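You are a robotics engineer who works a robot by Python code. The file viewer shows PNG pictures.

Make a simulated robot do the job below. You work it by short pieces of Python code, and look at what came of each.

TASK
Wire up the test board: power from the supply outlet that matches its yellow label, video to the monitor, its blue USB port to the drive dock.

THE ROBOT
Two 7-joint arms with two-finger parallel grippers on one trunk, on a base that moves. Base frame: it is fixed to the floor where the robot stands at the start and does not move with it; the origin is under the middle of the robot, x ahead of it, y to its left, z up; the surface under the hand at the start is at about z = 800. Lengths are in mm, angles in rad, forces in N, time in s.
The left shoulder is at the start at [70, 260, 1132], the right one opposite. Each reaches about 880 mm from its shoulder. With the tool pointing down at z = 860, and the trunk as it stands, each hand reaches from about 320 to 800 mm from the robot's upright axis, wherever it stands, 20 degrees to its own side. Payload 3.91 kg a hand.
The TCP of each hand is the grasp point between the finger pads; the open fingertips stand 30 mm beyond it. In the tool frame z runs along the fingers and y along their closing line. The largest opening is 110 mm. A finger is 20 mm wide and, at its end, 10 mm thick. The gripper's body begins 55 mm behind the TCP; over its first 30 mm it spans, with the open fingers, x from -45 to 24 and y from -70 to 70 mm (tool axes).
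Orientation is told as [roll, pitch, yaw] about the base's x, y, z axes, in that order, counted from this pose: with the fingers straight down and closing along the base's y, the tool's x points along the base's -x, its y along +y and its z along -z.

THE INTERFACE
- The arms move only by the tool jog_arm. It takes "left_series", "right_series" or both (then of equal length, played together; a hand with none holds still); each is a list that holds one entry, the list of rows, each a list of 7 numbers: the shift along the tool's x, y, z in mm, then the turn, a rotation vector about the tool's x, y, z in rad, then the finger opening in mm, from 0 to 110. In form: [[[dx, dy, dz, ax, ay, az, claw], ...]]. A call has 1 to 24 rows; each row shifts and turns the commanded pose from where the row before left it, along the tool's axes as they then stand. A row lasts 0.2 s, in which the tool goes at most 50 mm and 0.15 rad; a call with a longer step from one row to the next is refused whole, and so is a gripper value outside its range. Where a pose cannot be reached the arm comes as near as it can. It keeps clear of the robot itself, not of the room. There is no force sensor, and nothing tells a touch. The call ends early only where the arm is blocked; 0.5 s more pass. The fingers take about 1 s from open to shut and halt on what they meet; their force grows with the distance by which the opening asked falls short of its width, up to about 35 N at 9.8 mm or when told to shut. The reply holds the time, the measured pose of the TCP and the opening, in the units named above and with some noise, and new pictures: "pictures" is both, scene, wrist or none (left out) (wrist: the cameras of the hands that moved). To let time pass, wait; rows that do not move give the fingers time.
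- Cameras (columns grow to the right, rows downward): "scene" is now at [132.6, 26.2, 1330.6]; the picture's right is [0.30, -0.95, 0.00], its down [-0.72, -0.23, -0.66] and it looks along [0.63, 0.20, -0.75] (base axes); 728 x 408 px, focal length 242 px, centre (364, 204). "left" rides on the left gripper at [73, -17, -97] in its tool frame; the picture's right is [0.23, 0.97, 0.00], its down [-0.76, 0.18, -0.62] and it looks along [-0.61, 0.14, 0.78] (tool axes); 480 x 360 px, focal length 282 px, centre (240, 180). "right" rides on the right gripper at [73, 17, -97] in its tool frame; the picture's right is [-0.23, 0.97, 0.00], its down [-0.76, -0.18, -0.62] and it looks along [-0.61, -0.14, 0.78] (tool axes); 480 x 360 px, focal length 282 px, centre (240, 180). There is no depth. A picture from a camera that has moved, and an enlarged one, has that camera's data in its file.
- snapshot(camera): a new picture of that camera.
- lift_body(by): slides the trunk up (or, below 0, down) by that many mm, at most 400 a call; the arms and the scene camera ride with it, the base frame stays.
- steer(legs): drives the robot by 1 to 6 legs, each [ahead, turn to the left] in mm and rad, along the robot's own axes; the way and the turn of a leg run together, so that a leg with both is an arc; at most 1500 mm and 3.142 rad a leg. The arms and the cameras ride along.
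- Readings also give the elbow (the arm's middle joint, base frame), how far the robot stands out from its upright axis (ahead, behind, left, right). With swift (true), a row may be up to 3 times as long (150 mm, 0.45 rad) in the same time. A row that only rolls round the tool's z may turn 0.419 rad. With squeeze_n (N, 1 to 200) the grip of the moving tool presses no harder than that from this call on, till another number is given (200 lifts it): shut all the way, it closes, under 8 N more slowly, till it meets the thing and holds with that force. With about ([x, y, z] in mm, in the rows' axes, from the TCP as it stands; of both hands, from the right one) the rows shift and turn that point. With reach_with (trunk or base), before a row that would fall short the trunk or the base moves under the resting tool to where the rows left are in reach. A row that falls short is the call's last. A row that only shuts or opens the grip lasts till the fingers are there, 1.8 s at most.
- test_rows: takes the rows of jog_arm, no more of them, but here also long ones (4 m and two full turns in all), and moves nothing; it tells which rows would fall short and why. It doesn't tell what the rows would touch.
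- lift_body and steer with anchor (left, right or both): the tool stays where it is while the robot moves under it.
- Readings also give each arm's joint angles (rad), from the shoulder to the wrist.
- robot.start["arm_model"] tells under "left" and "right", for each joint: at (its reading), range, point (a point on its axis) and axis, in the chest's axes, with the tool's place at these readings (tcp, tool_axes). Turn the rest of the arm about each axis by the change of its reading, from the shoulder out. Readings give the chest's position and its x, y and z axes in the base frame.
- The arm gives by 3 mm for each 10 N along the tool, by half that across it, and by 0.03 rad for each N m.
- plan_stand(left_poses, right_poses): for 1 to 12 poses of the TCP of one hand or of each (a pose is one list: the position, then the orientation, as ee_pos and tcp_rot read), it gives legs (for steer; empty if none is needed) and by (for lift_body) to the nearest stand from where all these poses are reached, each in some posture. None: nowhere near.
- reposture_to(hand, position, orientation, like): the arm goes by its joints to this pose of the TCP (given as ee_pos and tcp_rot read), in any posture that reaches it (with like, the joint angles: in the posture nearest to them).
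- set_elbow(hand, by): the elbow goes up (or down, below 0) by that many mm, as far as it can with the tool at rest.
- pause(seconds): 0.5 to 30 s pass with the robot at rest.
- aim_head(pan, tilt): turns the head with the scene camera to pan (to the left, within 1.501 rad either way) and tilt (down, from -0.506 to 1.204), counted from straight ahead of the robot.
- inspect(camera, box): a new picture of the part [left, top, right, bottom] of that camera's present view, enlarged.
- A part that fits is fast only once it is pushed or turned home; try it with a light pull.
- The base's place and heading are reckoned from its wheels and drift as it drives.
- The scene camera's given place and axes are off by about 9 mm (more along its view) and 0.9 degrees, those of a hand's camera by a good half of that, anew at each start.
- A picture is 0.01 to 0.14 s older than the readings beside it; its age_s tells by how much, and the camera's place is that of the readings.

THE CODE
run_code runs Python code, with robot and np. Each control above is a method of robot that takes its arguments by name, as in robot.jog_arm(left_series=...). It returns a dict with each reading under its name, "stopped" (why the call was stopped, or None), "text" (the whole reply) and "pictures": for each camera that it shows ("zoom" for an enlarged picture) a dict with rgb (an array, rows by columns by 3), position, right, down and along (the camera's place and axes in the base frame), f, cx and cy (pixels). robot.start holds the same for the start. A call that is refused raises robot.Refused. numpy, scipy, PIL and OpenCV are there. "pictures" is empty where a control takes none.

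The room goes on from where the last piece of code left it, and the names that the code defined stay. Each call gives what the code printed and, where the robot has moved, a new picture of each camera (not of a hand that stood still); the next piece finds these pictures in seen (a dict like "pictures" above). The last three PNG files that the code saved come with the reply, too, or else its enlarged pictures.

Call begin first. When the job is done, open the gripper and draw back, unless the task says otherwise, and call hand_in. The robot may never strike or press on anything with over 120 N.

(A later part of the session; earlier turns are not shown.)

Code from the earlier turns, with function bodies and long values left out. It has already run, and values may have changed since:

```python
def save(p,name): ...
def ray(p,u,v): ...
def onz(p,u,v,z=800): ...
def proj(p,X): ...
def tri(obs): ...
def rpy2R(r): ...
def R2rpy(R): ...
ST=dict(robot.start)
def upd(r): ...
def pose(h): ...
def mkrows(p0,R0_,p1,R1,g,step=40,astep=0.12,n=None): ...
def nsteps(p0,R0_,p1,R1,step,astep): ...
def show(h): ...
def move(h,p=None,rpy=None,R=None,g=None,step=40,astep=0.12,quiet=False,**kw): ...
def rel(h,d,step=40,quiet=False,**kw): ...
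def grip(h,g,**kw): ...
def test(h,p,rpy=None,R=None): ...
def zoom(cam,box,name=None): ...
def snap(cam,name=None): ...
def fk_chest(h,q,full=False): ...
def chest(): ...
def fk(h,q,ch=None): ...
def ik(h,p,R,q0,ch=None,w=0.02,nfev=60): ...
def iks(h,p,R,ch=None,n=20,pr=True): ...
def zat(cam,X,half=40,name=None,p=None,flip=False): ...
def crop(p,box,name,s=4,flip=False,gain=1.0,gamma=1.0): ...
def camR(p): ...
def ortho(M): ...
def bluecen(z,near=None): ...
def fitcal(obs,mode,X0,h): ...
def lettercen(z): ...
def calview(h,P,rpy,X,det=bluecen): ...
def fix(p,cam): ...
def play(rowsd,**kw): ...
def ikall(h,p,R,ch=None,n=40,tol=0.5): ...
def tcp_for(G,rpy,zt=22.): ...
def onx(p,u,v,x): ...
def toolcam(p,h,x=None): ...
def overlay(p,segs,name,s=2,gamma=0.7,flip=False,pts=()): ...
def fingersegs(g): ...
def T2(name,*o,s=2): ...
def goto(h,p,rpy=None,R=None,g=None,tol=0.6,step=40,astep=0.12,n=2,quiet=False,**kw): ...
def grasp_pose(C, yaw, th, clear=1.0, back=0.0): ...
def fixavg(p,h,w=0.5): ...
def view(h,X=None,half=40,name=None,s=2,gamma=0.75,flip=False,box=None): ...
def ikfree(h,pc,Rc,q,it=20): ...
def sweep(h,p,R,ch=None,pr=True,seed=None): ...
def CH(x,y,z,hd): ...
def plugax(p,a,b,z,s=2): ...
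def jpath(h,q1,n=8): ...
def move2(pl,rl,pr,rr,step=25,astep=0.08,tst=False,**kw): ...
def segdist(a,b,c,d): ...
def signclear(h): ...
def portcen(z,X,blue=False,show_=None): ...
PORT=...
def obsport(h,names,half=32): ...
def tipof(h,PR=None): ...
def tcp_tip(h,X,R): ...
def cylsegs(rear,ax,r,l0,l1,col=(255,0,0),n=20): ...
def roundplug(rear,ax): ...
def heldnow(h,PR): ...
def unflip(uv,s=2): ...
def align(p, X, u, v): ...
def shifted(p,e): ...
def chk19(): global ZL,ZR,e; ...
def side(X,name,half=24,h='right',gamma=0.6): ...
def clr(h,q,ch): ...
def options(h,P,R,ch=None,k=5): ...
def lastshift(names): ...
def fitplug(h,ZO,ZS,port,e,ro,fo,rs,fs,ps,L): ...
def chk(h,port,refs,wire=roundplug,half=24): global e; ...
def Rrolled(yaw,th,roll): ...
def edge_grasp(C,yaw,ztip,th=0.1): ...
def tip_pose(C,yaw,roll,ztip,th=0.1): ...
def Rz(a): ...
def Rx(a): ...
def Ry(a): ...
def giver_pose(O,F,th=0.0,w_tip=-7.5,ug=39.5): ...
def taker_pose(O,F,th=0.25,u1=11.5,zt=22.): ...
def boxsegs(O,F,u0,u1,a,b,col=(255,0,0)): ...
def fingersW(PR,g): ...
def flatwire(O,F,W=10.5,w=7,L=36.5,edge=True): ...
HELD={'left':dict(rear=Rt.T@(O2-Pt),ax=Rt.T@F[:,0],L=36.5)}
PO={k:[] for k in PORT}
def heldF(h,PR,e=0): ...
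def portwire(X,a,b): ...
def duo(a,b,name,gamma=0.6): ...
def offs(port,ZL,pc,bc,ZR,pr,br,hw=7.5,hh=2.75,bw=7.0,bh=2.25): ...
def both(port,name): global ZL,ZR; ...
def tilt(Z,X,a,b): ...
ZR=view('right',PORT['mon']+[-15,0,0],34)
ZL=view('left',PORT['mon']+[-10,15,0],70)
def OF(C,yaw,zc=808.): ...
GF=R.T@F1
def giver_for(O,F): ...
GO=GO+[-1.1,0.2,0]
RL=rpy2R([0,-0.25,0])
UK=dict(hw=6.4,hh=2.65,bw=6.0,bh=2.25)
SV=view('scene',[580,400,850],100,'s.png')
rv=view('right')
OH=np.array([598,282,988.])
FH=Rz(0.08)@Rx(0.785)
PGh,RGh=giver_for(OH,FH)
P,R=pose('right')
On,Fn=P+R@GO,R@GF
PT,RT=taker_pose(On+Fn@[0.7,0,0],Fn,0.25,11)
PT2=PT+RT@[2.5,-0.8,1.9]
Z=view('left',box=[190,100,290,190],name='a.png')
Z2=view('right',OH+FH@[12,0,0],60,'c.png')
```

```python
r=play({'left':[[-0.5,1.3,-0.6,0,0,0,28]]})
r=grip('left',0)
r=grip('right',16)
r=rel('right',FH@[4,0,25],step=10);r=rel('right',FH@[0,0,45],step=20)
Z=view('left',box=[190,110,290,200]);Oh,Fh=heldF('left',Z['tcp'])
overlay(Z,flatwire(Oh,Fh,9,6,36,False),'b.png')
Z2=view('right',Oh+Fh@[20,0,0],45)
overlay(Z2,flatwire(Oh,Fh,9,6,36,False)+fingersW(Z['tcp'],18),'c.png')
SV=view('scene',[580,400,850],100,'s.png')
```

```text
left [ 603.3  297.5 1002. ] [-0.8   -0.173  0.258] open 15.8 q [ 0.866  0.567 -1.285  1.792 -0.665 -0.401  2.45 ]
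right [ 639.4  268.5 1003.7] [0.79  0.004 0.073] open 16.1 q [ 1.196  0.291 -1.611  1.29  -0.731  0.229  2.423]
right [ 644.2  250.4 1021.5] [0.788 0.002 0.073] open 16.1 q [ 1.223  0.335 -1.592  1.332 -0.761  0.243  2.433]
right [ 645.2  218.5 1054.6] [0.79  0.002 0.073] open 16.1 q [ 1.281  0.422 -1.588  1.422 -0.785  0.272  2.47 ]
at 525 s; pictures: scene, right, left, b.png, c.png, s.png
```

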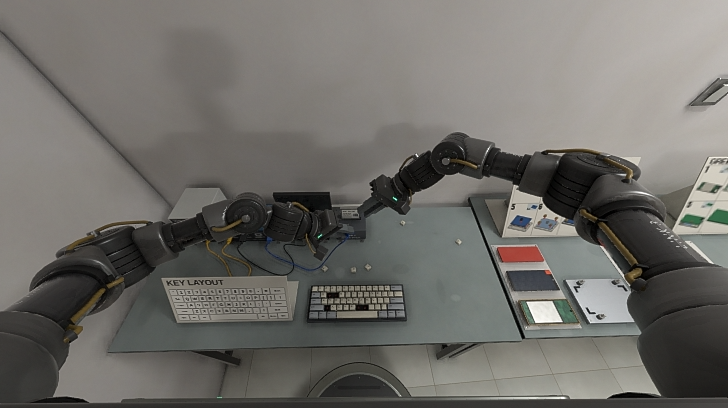

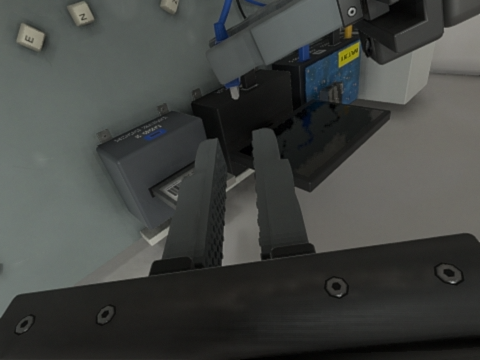

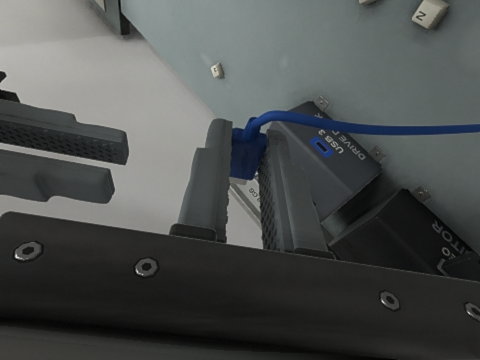

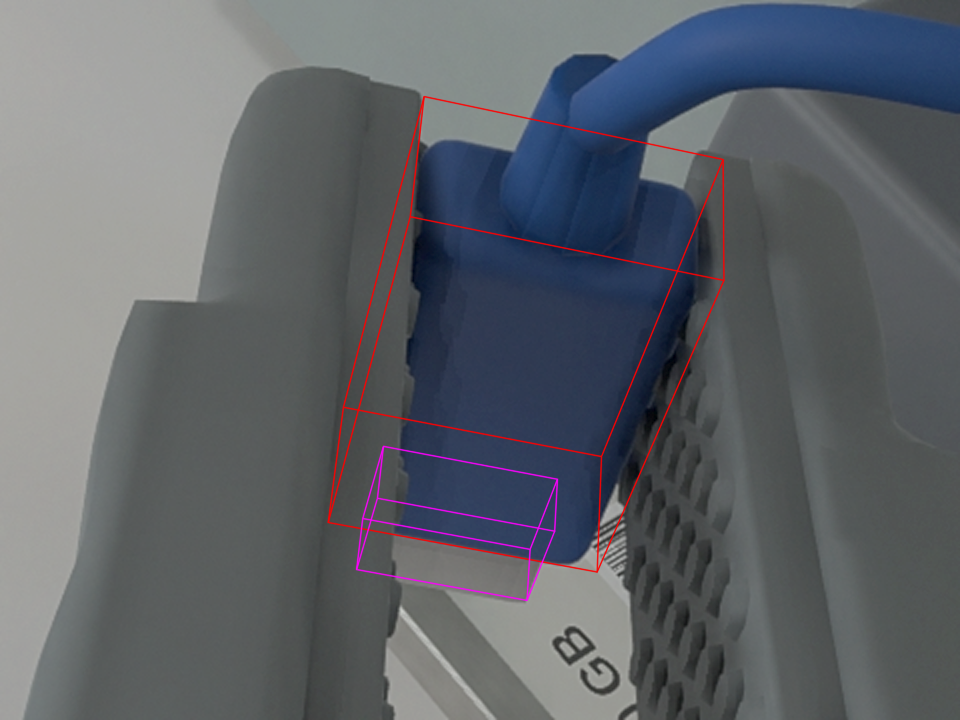

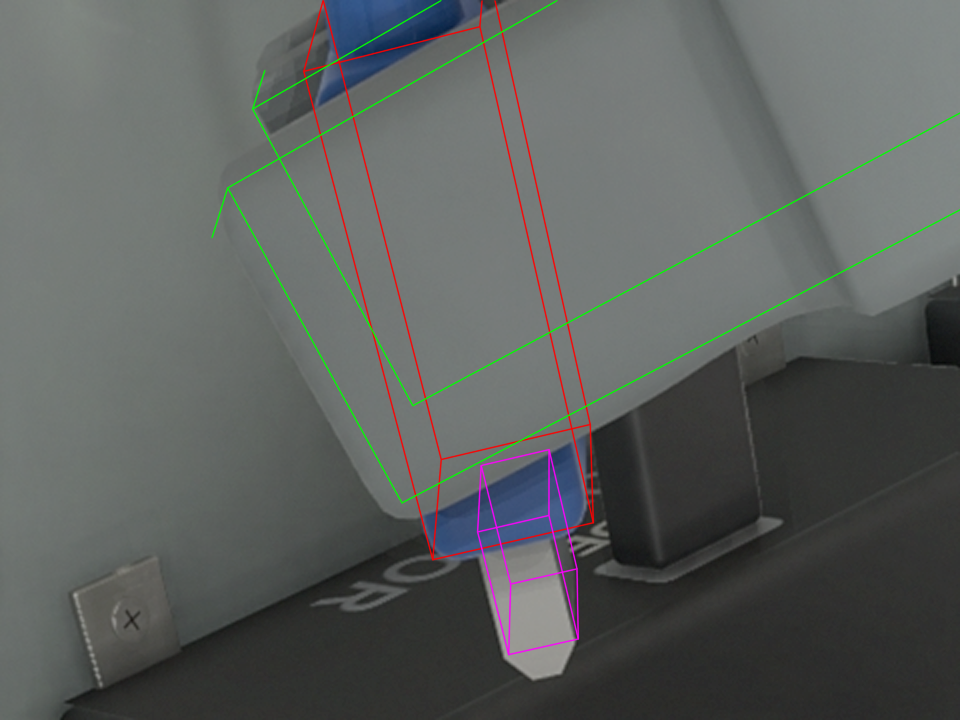

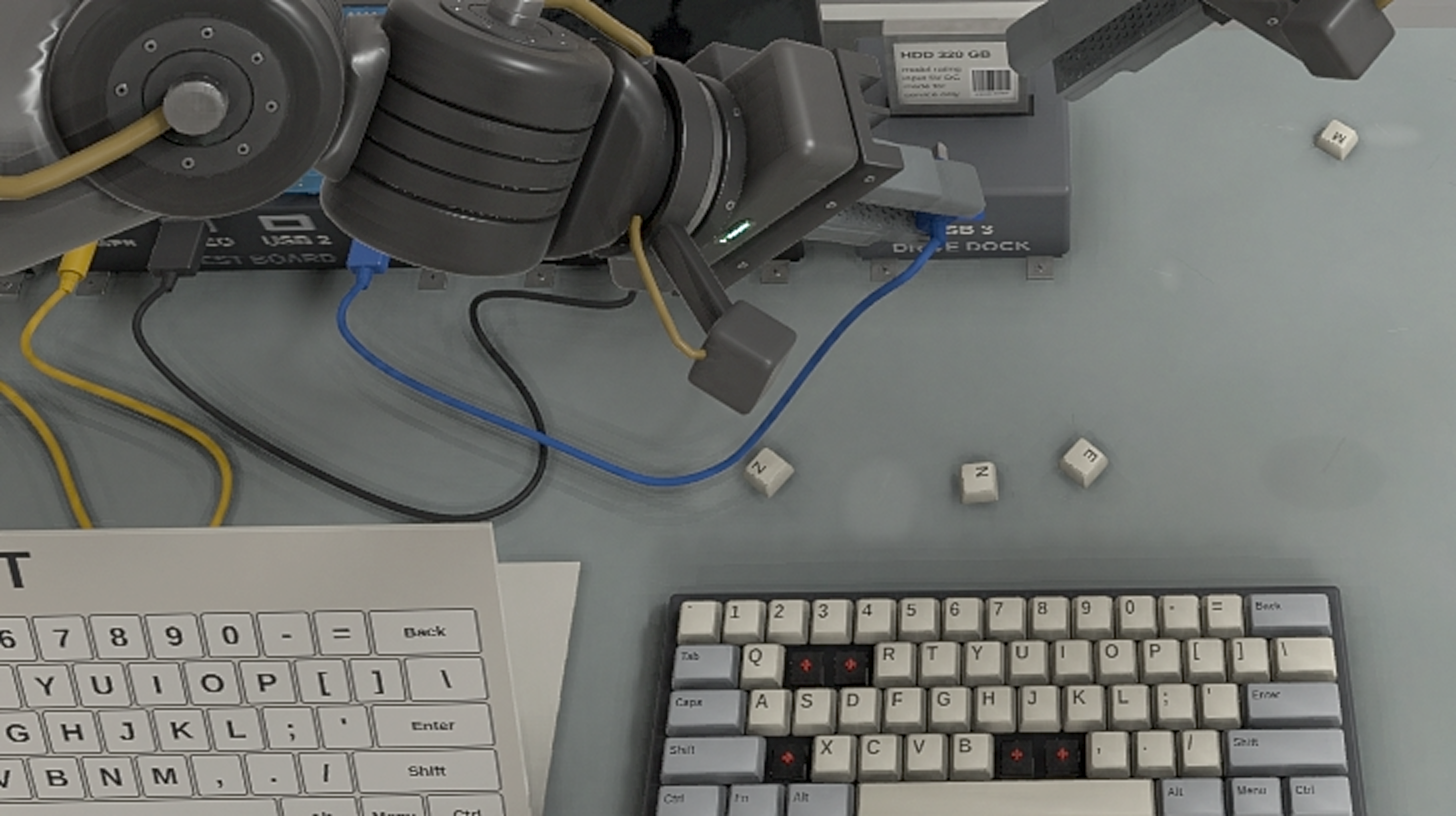

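```python
HELD['left']=dict(rear=np.array([11.3,0.,17.9]),ax=np.array([-0.97,0,0.247]),L=36.)
r=move('right',[630,90,1020],R=Rrolled(0.1,0,0.95),step=30)
r=move('right',[610,50,940],R=Rrolled(0.1,0,1.1),step=30)
r=move('left',[650,285,990],R=RL,step=15,astep=0.06)
r=upd(robot.lift_body(by=-35,anchor='both'));print(ST['chest position'])
SV=view('scene',[580,400,850],100,'s.png')
b=view('right',name='b.png')
```

```text
right [ 633.3   92.8 1019.6] [ 0.949 -0.003  0.105] open 16.1 q [ 1.187  0.665 -1.618  1.358 -0.703  0.578  2.204]
right [608.3  46.8 938.7] [ 1.101 -0.005  0.102] open 16.1 q [ 1.012  0.646 -1.655  1.086 -0.6    0.852  1.993]
left [649.2 284.1 991.1] [ 0.004 -0.247 -0.007] open 15.8 q [ 1.257  0.08  -1.587  1.316 -1.356 -0.525  2.766]
[90.3, 259.4, 1365.1]
at 532 s; pictures: scene, right, left, s.png, b.png
```

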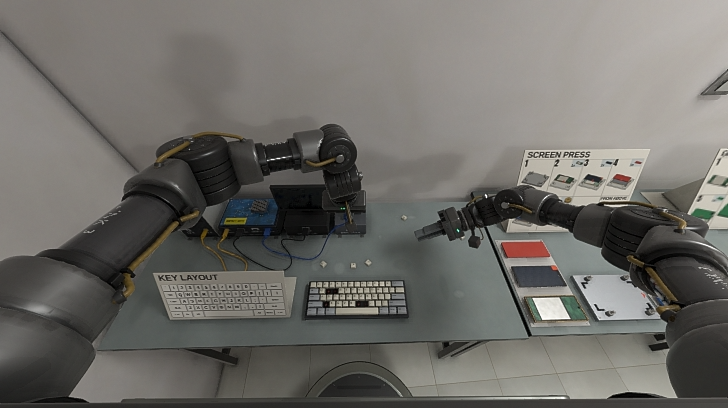

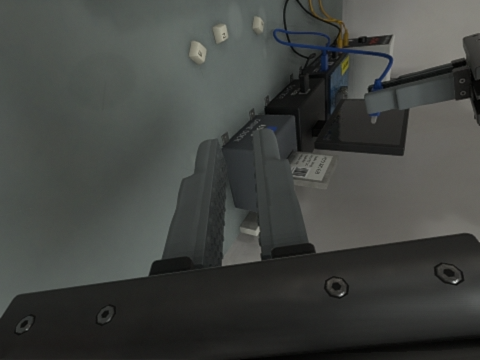

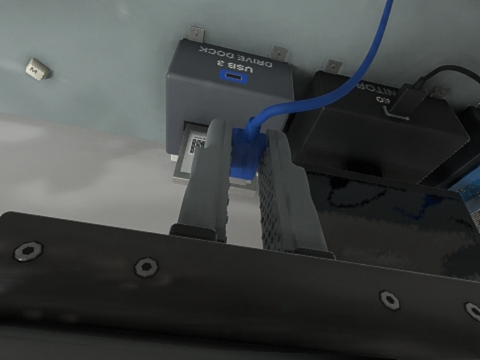

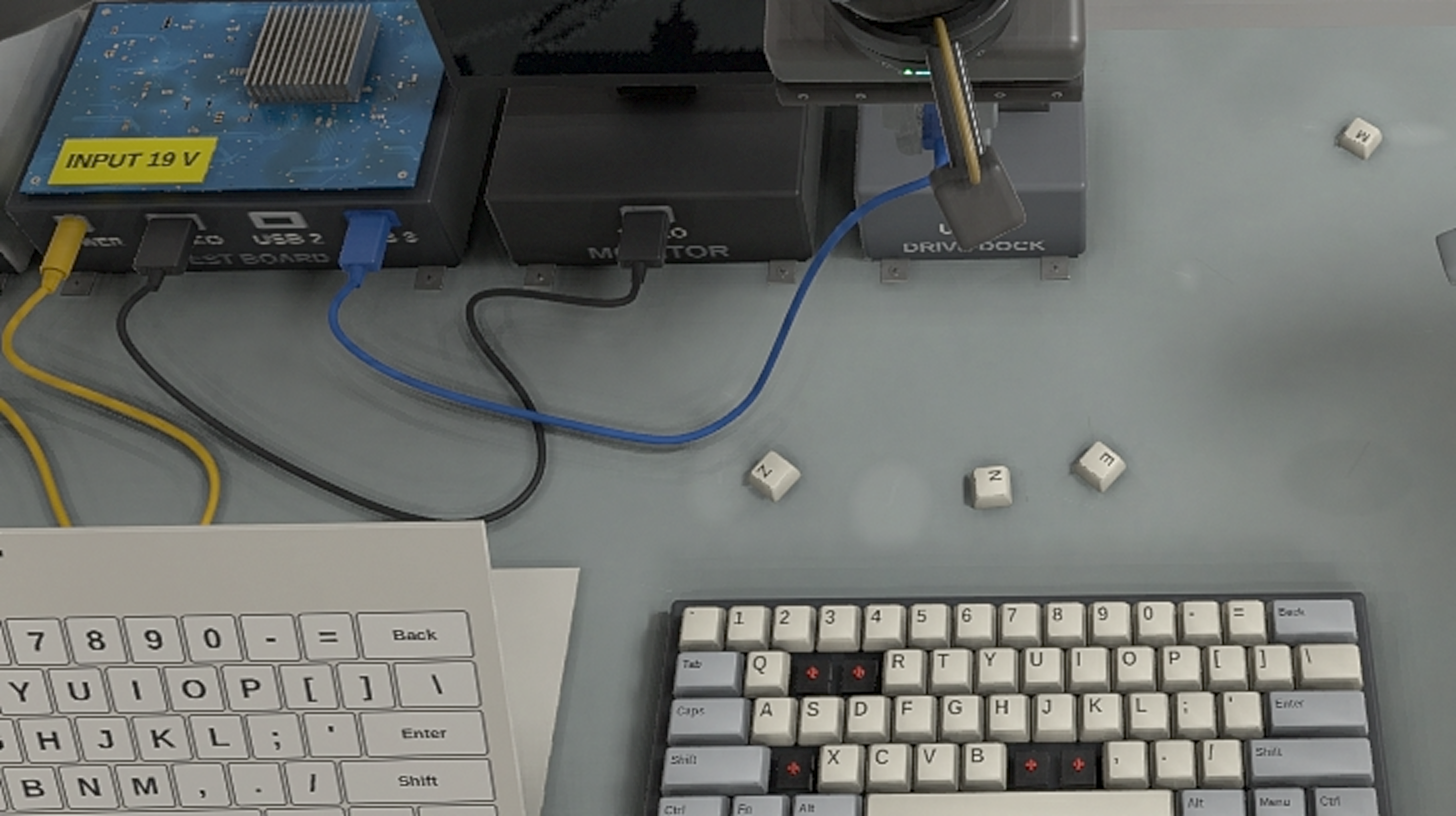

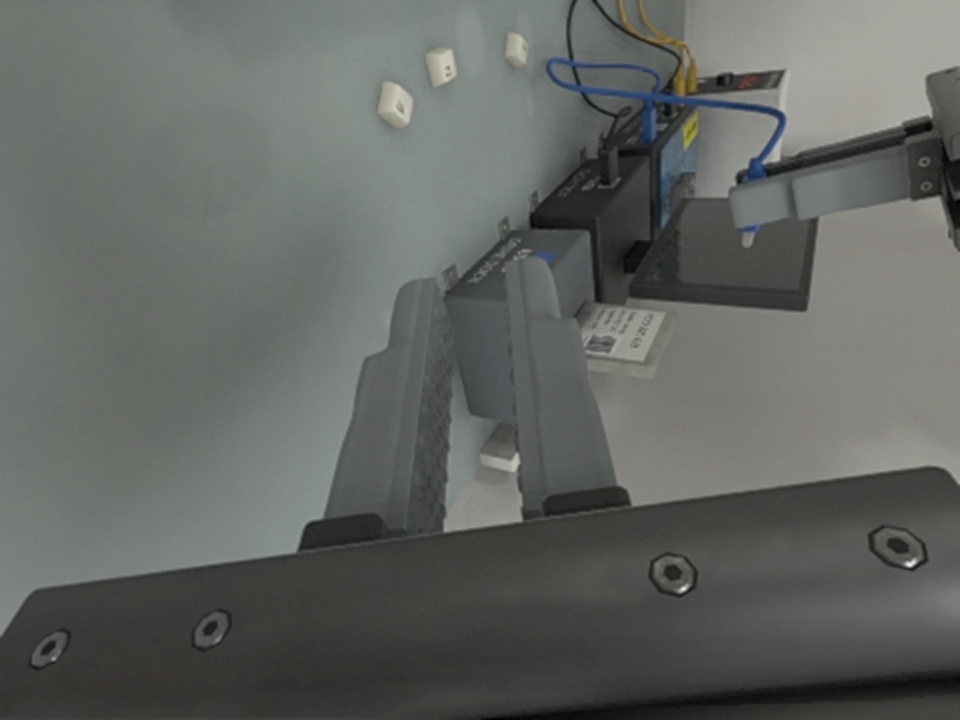

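```python
r=move('right',[620,70,935],R=Rrolled(0.0,0,1.1),step=30,g=56)
r=move('left',[652,279,930],R=RL,step=10)
PO['dock']=[]
obsport('left',['dock']);obsport('right',['dock'])
SV=view('scene',[600,400,820],80,'s.png')
b=view('right',name='b.png')
```

```text
right [622.2  73.6 935.9] [ 1.098  0.    -0.003] open 55.9 q [ 0.993  0.693 -1.538  1.255 -0.565  0.674  2.147]
left [651.7 279.4 930.1] [ 0.003 -0.247  0.001] open 15.8 q [ 1.262  0.051 -1.682  1.255 -1.258 -0.485  2.752]
dock not found
dock [693.    276.296 847.678] area 158
at 535 s; pictures: scene, right, left, s.png, b.png
```

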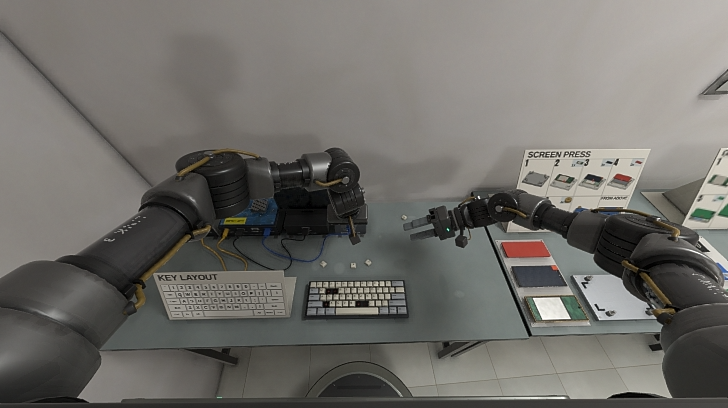

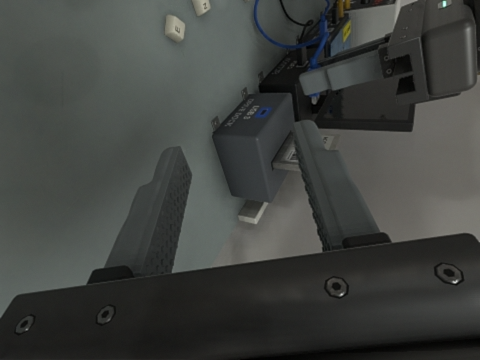

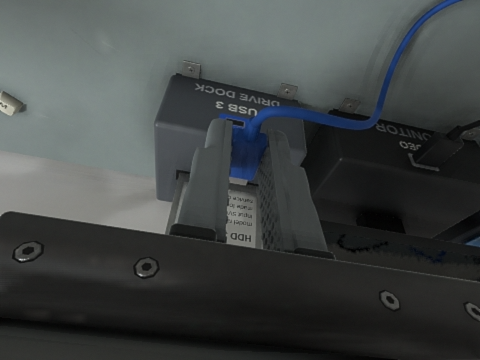

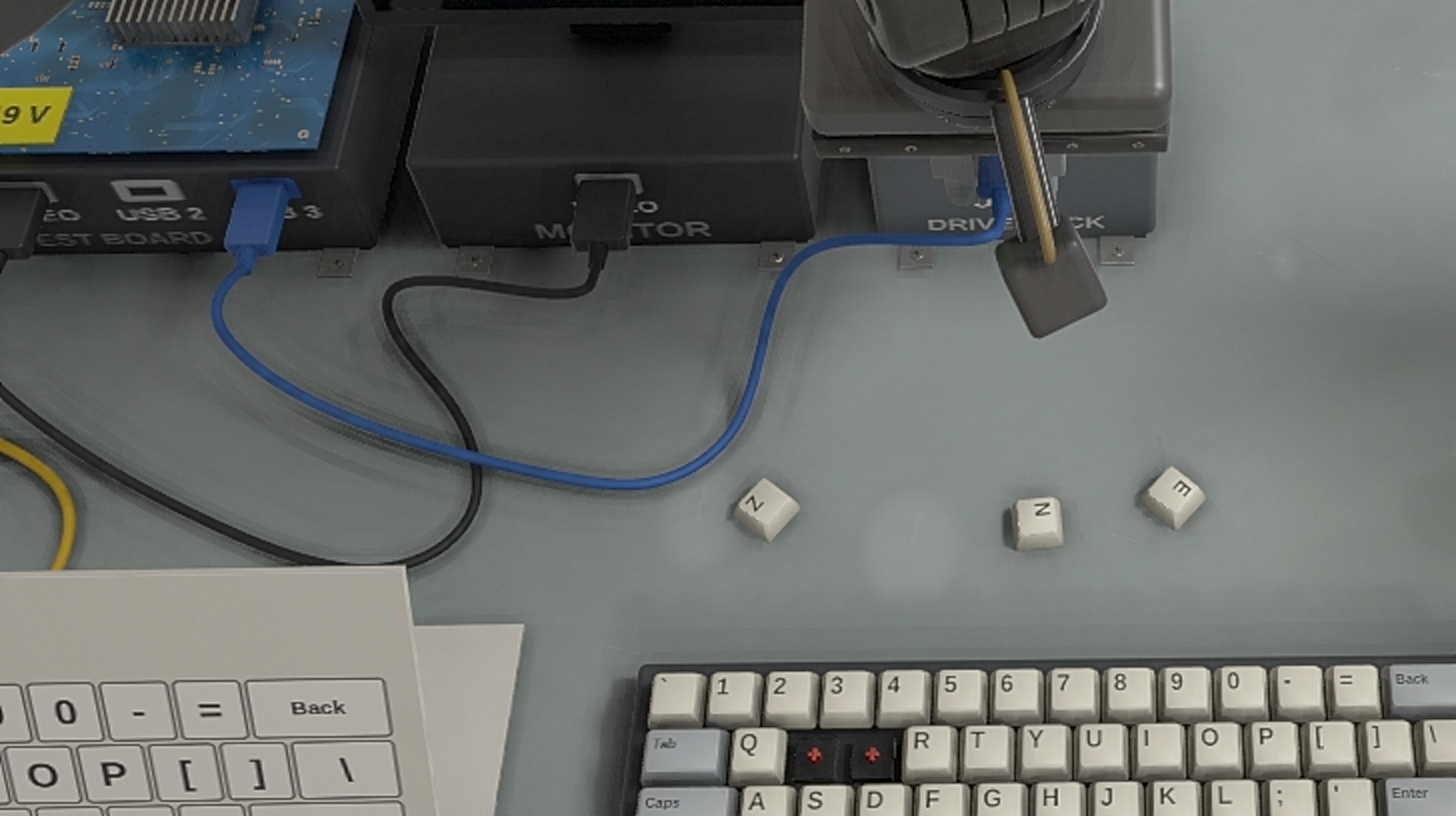

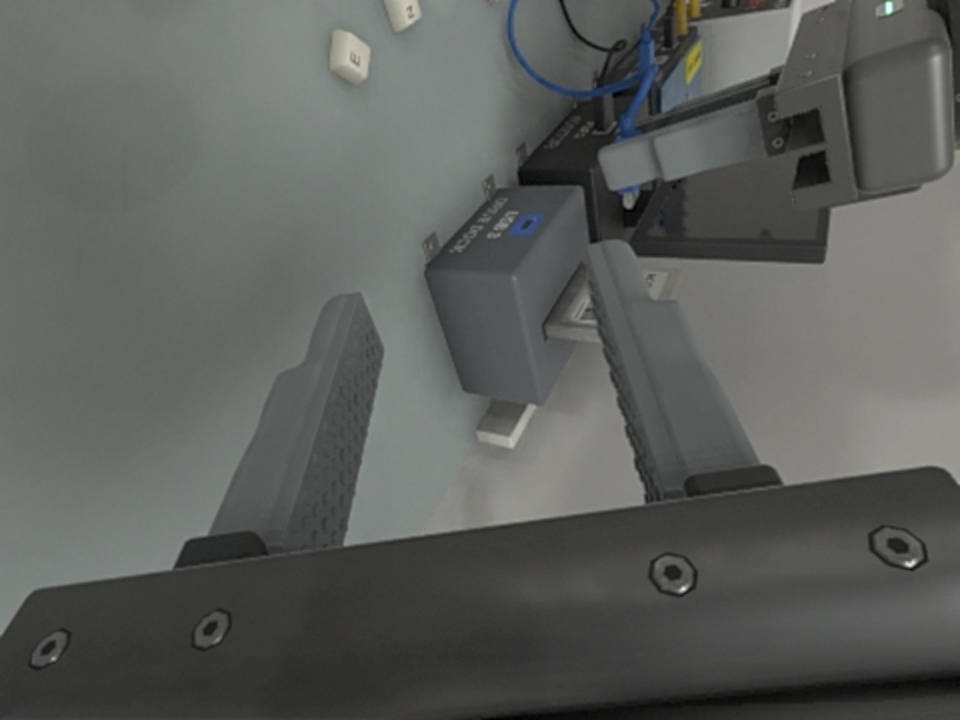

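```python
PORT['dock']=np.array([693.,276.8,847.3])
r=move('left',[653,277,895],R=RL,step=8)
SV=view('scene',[600,400,820],80,'s1.png')
r=goto('left',tcp_tip('left',PORT['dock']+[-10,0,0],RL),R=RL,step=8)
SV=view('scene',[600,400,820],80,'s.png')
both('dock','a.png')
```

```text
left [652.2 276.5 894.7] [ 0.004 -0.257  0.004] open 15.8 q [ 1.204  0.028 -1.714  1.168 -1.166 -0.51   2.674]
left [652.9 274.7 865.1] [ 0.005 -0.245  0.002] open 15.8 q [ 1.168 -0.002 -1.754  1.068 -1.093 -0.483  2.608]
at 538 s; pictures: scene, left, s1.png, s.png, a.png
```

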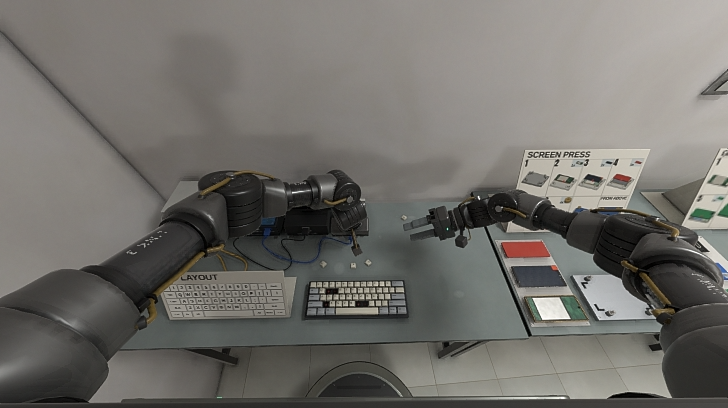

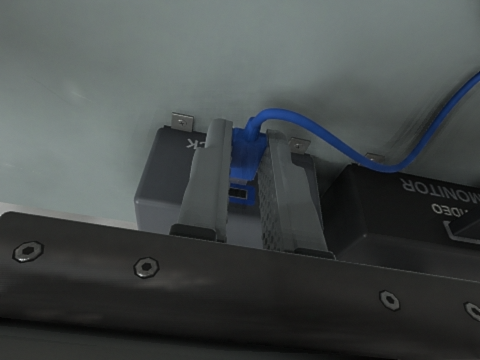

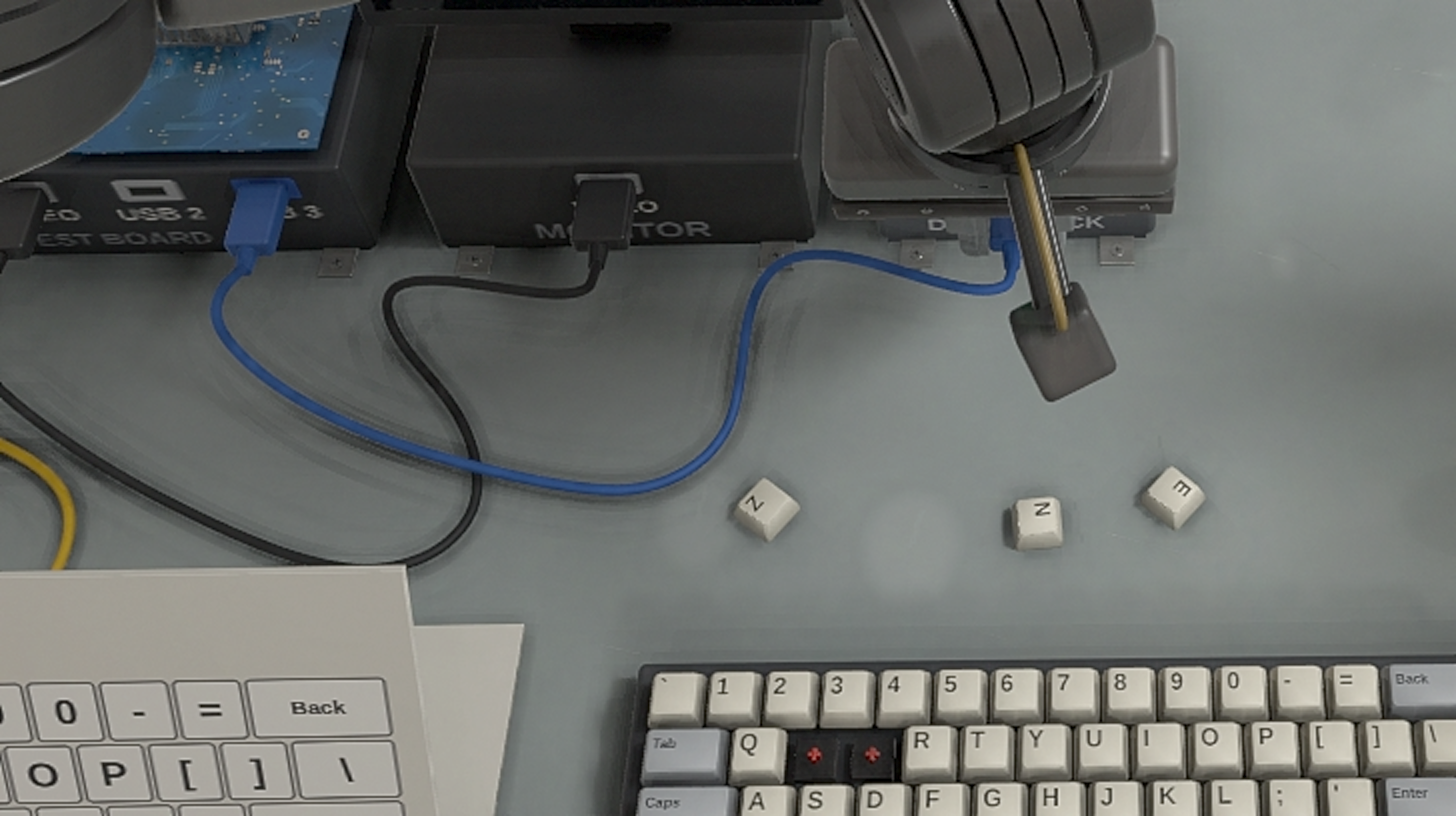

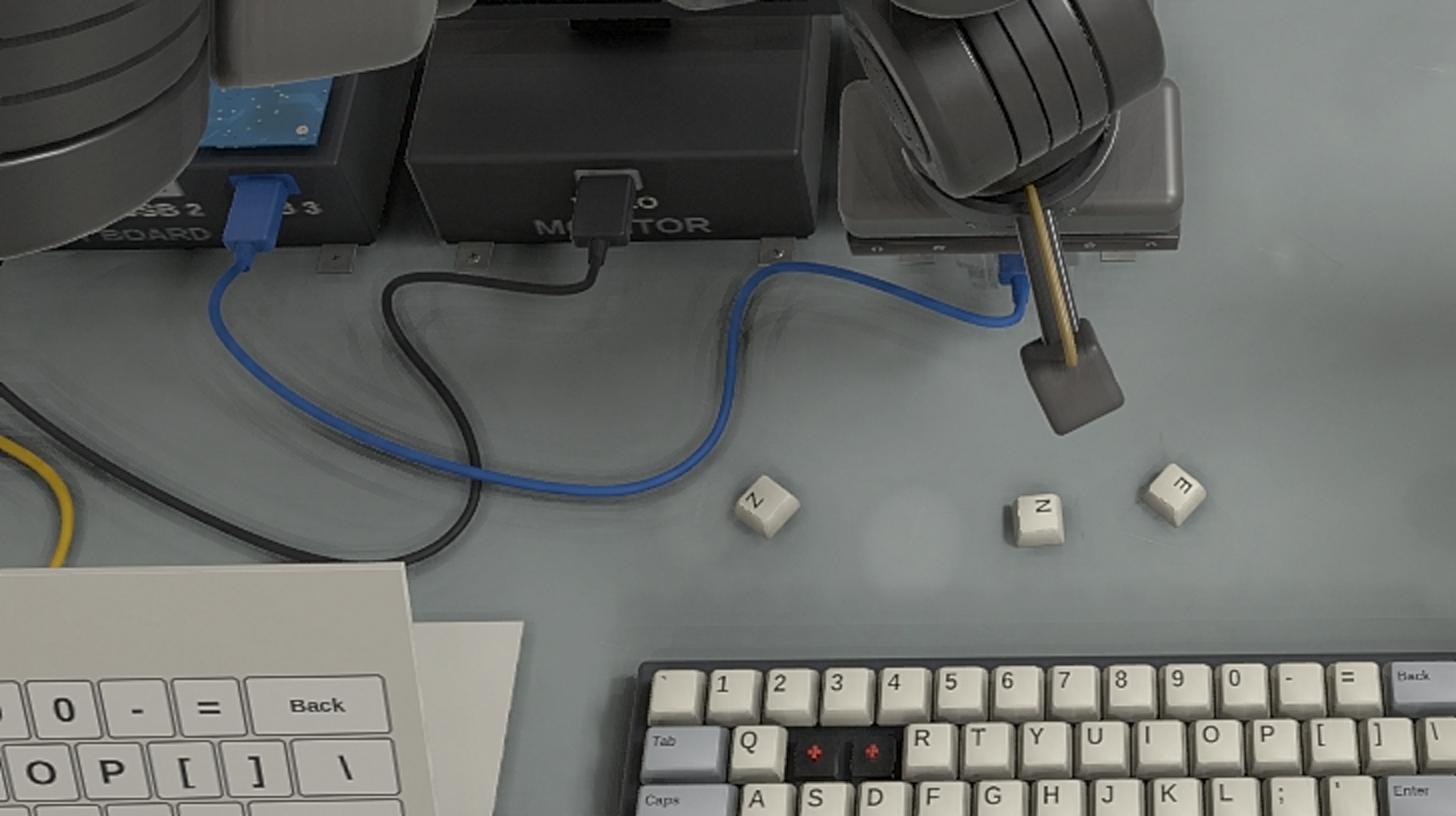

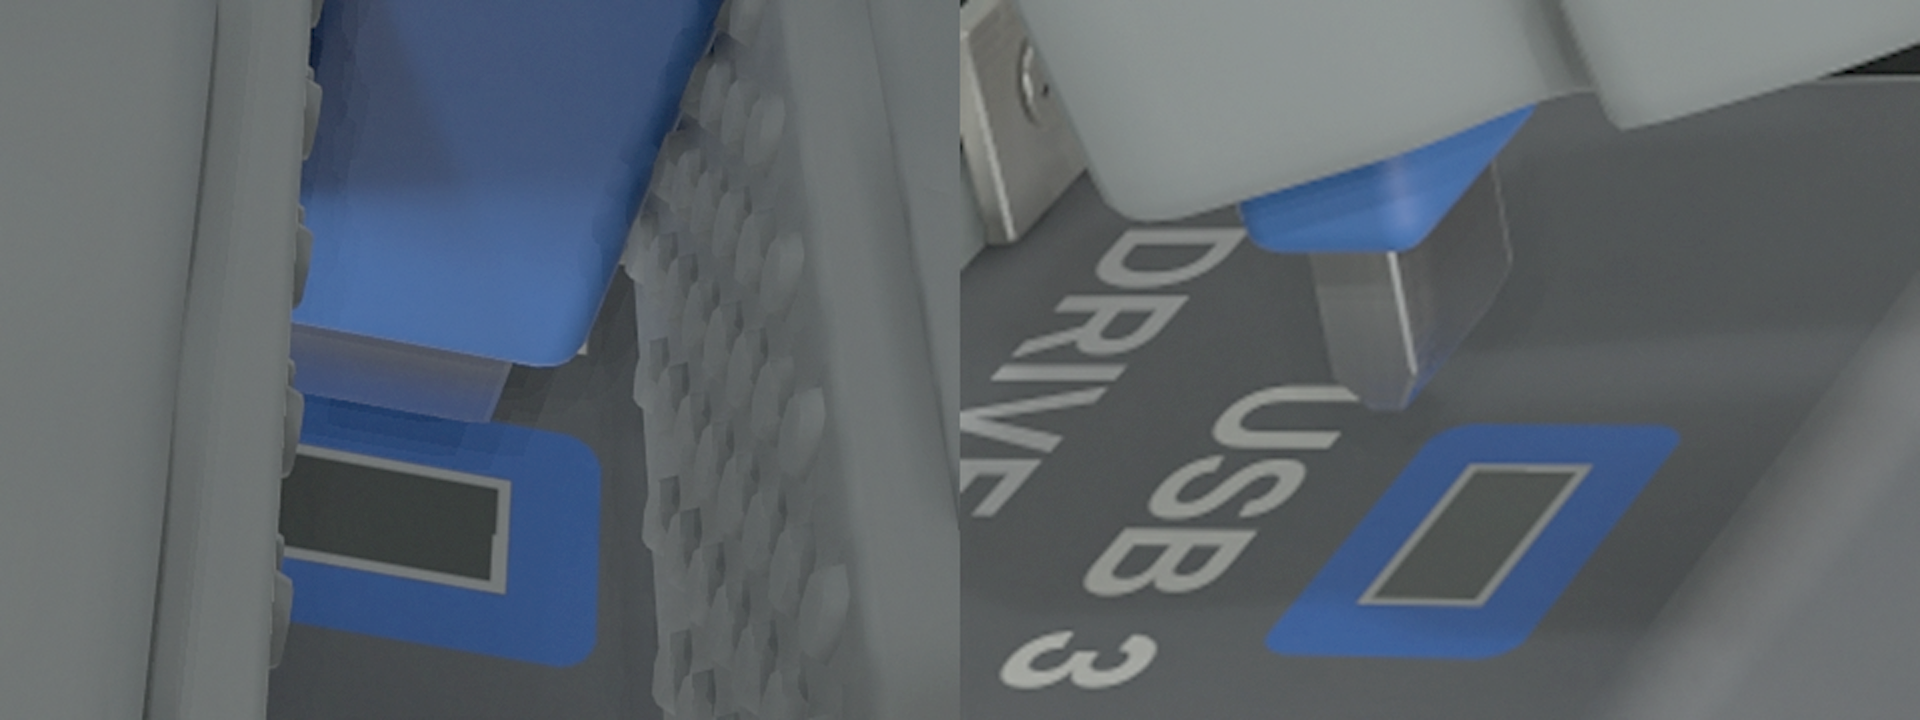

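```python
d=offs('dock',ZL,(491,580),(488,421),ZR,(516,535),(551,258),**UK)
b=align(ZR,PORT['dock'],516/2,535/2)
X=PORT['dock']+d
overlay(b,portwire(PORT['dock'],6.4,2.65)+boxsegs(X,np.eye(3),-9,-1.7,6,2.25,(255,0,255))+boxsegs(X,np.eye(3),-36,-9,8.5,4.6,(255,0,0)),'b.png',gamma=0.6)
a=align(ZL,PORT['dock']+[0,6.4,2.65],491/2,580/2)
overlay(a,portwire(PORT['dock'],6.4,2.65)+boxsegs(X,np.eye(3),-9,-1.7,6,2.25,(255,0,255))+boxsegs(X,np.eye(3),-36,-9,8.5,4.6,(255,0,0)),'a.png',gamma=0.6)
```

```text
tip-port [-11.535  -2.892   0.909] res 1.4707684327712798
at 538 s; pictures: b.png, a.png
```

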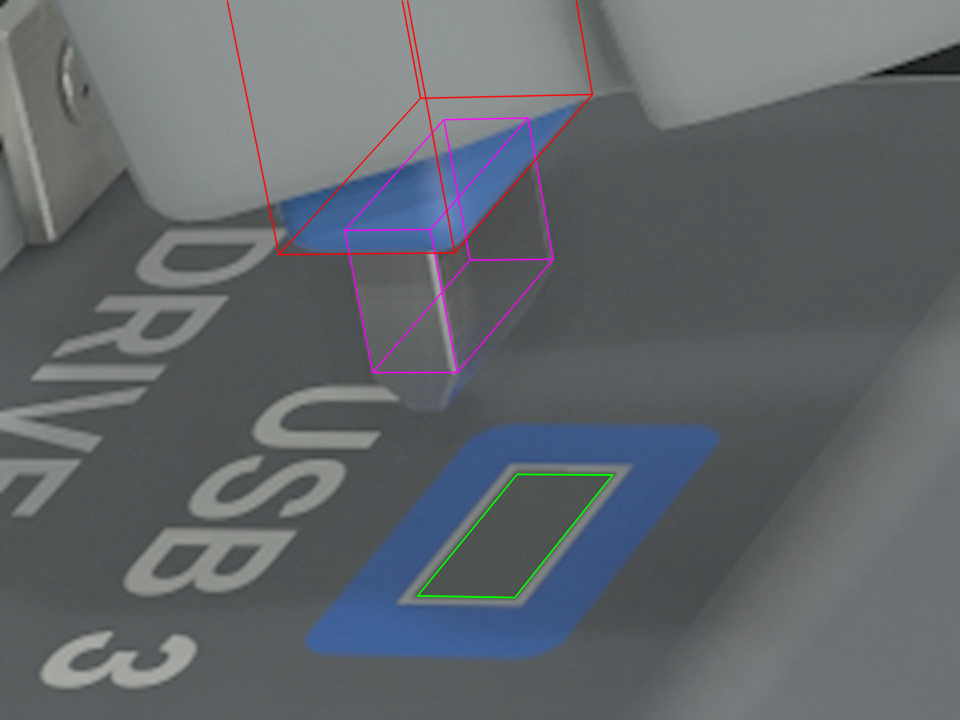

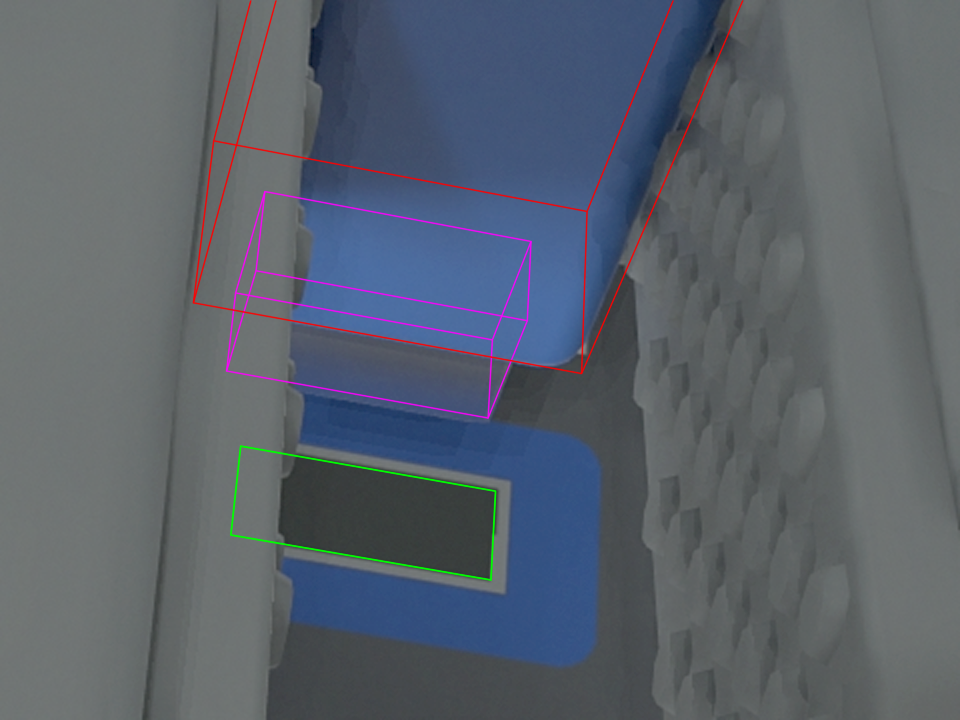

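```python
r=rel('left',[8.5,2.7,-0.9],step=3)
both('dock','a.png')
```

```text
left [661.1 277.8 866.4] [ 0.003 -0.245  0.002] open 15.8 q [ 1.169 -0.005 -1.754  1.035 -1.079 -0.466  2.578]
at 539 s; pictures: scene, left, a.png
```

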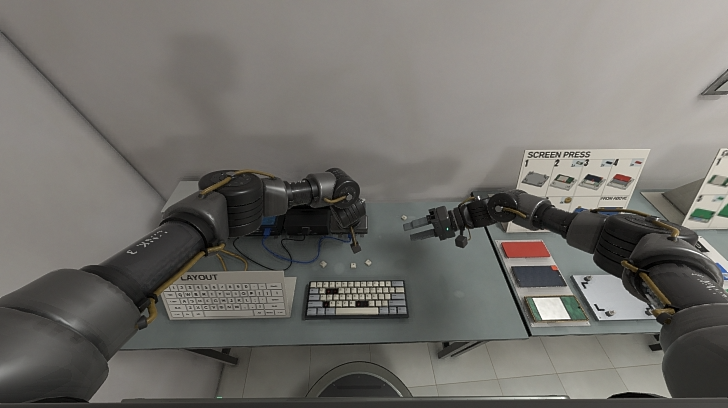

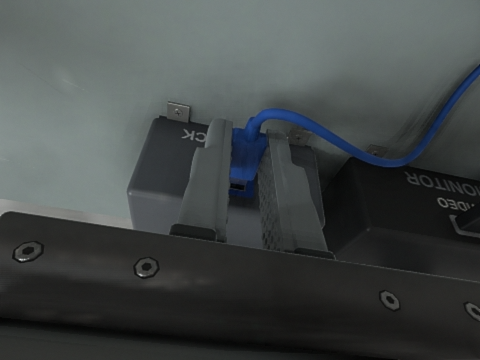

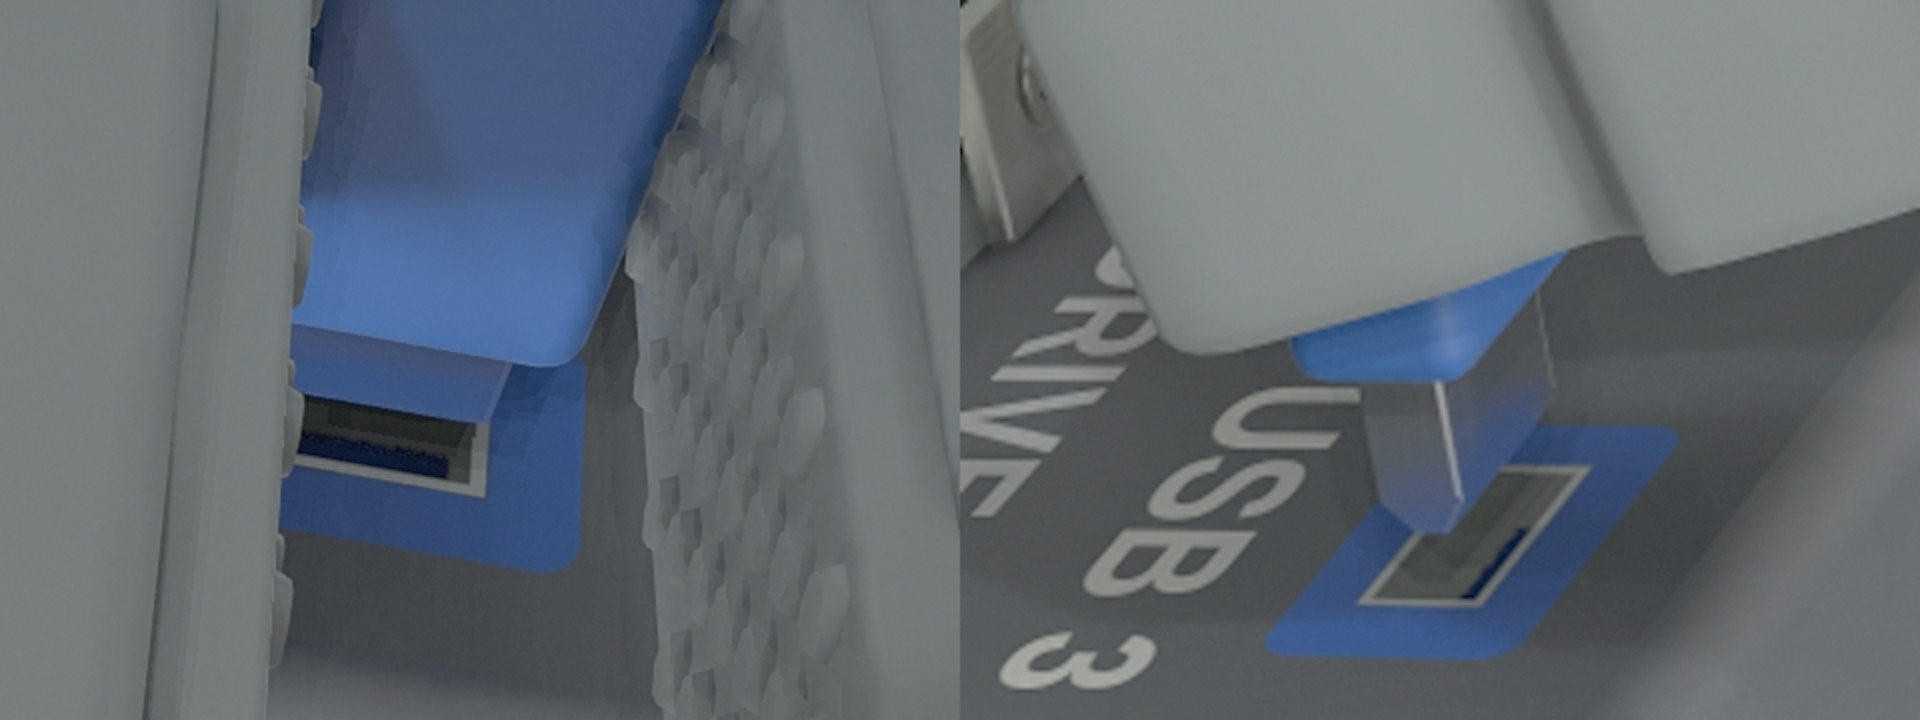

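```python
d=offs('dock',ZL,(471,484),(488,421),ZR,(516,536),(596,388),**UK)
if abs(d[1])<0.8 and abs(d[2])<0.8:
    r=rel('left',[1.5,-d[1]*0.8,-d[2]*0.8],step=1.5)
    r=rel('left',[6,0,0],step=1.5)
    both('dock','a.png')
```

```text
tip-port [-3.322  0.012  0.503] res 0.313909149694382
left [662.6 276.2 866. ] [ 0.005 -0.245  0.001] open 15.8 q [ 1.169 -0.009 -1.754  1.025 -1.077 -0.463  2.571]
left [665.9 278.4 865.8] [ 0.003 -0.243  0.001] open 15.8 q [ 1.171 -0.014 -1.752  1.002 -1.072 -0.45   2.555]
at 541 s; pictures: scene, left, a.png
```

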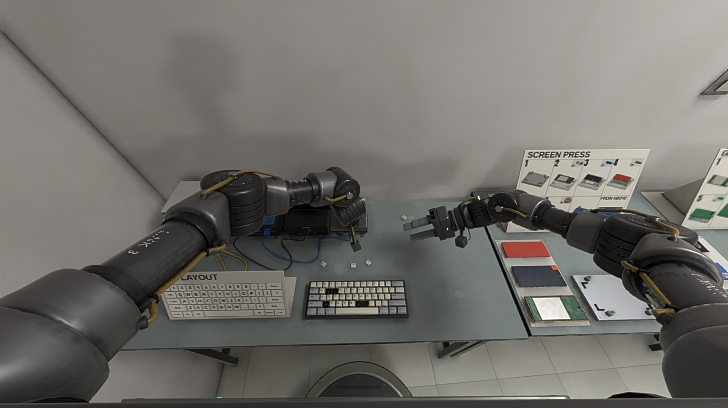

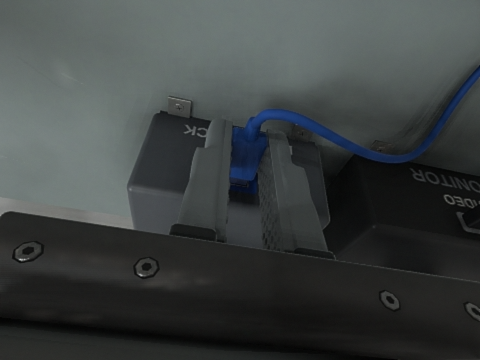

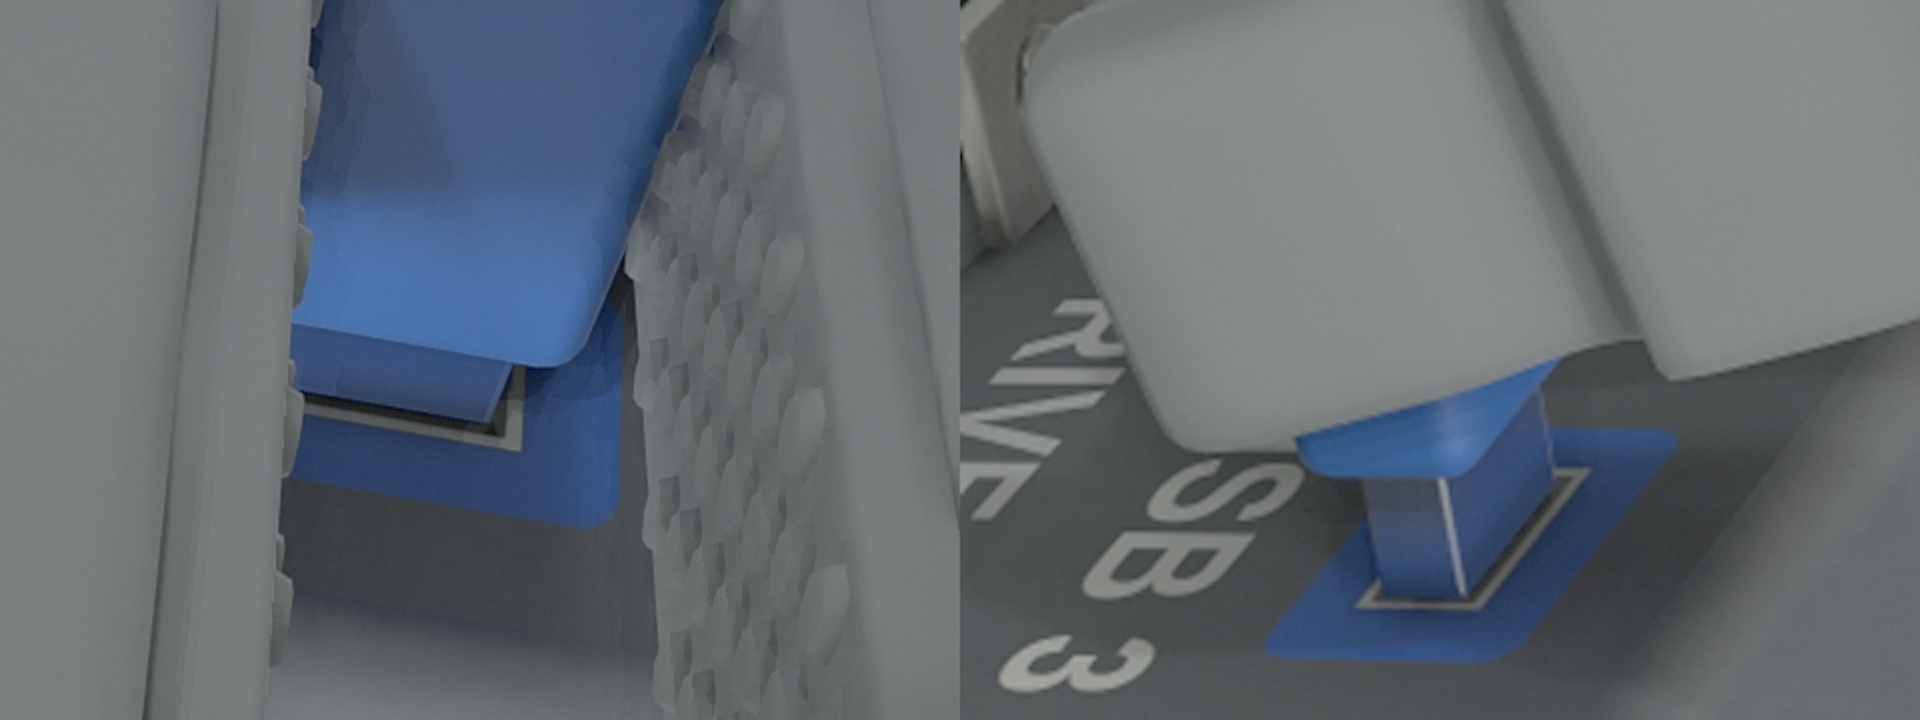

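```python
r=rel('left',[5,0,0.5],step=1.5)
both('dock','a.png')
```

```text
left [668.7 277.4 866.6] [ 0.006 -0.236  0.   ] open 15.8 q [ 1.173 -0.024 -1.752  0.967 -1.072 -0.431  2.532]
at 542 s; pictures: scene, a.png
```

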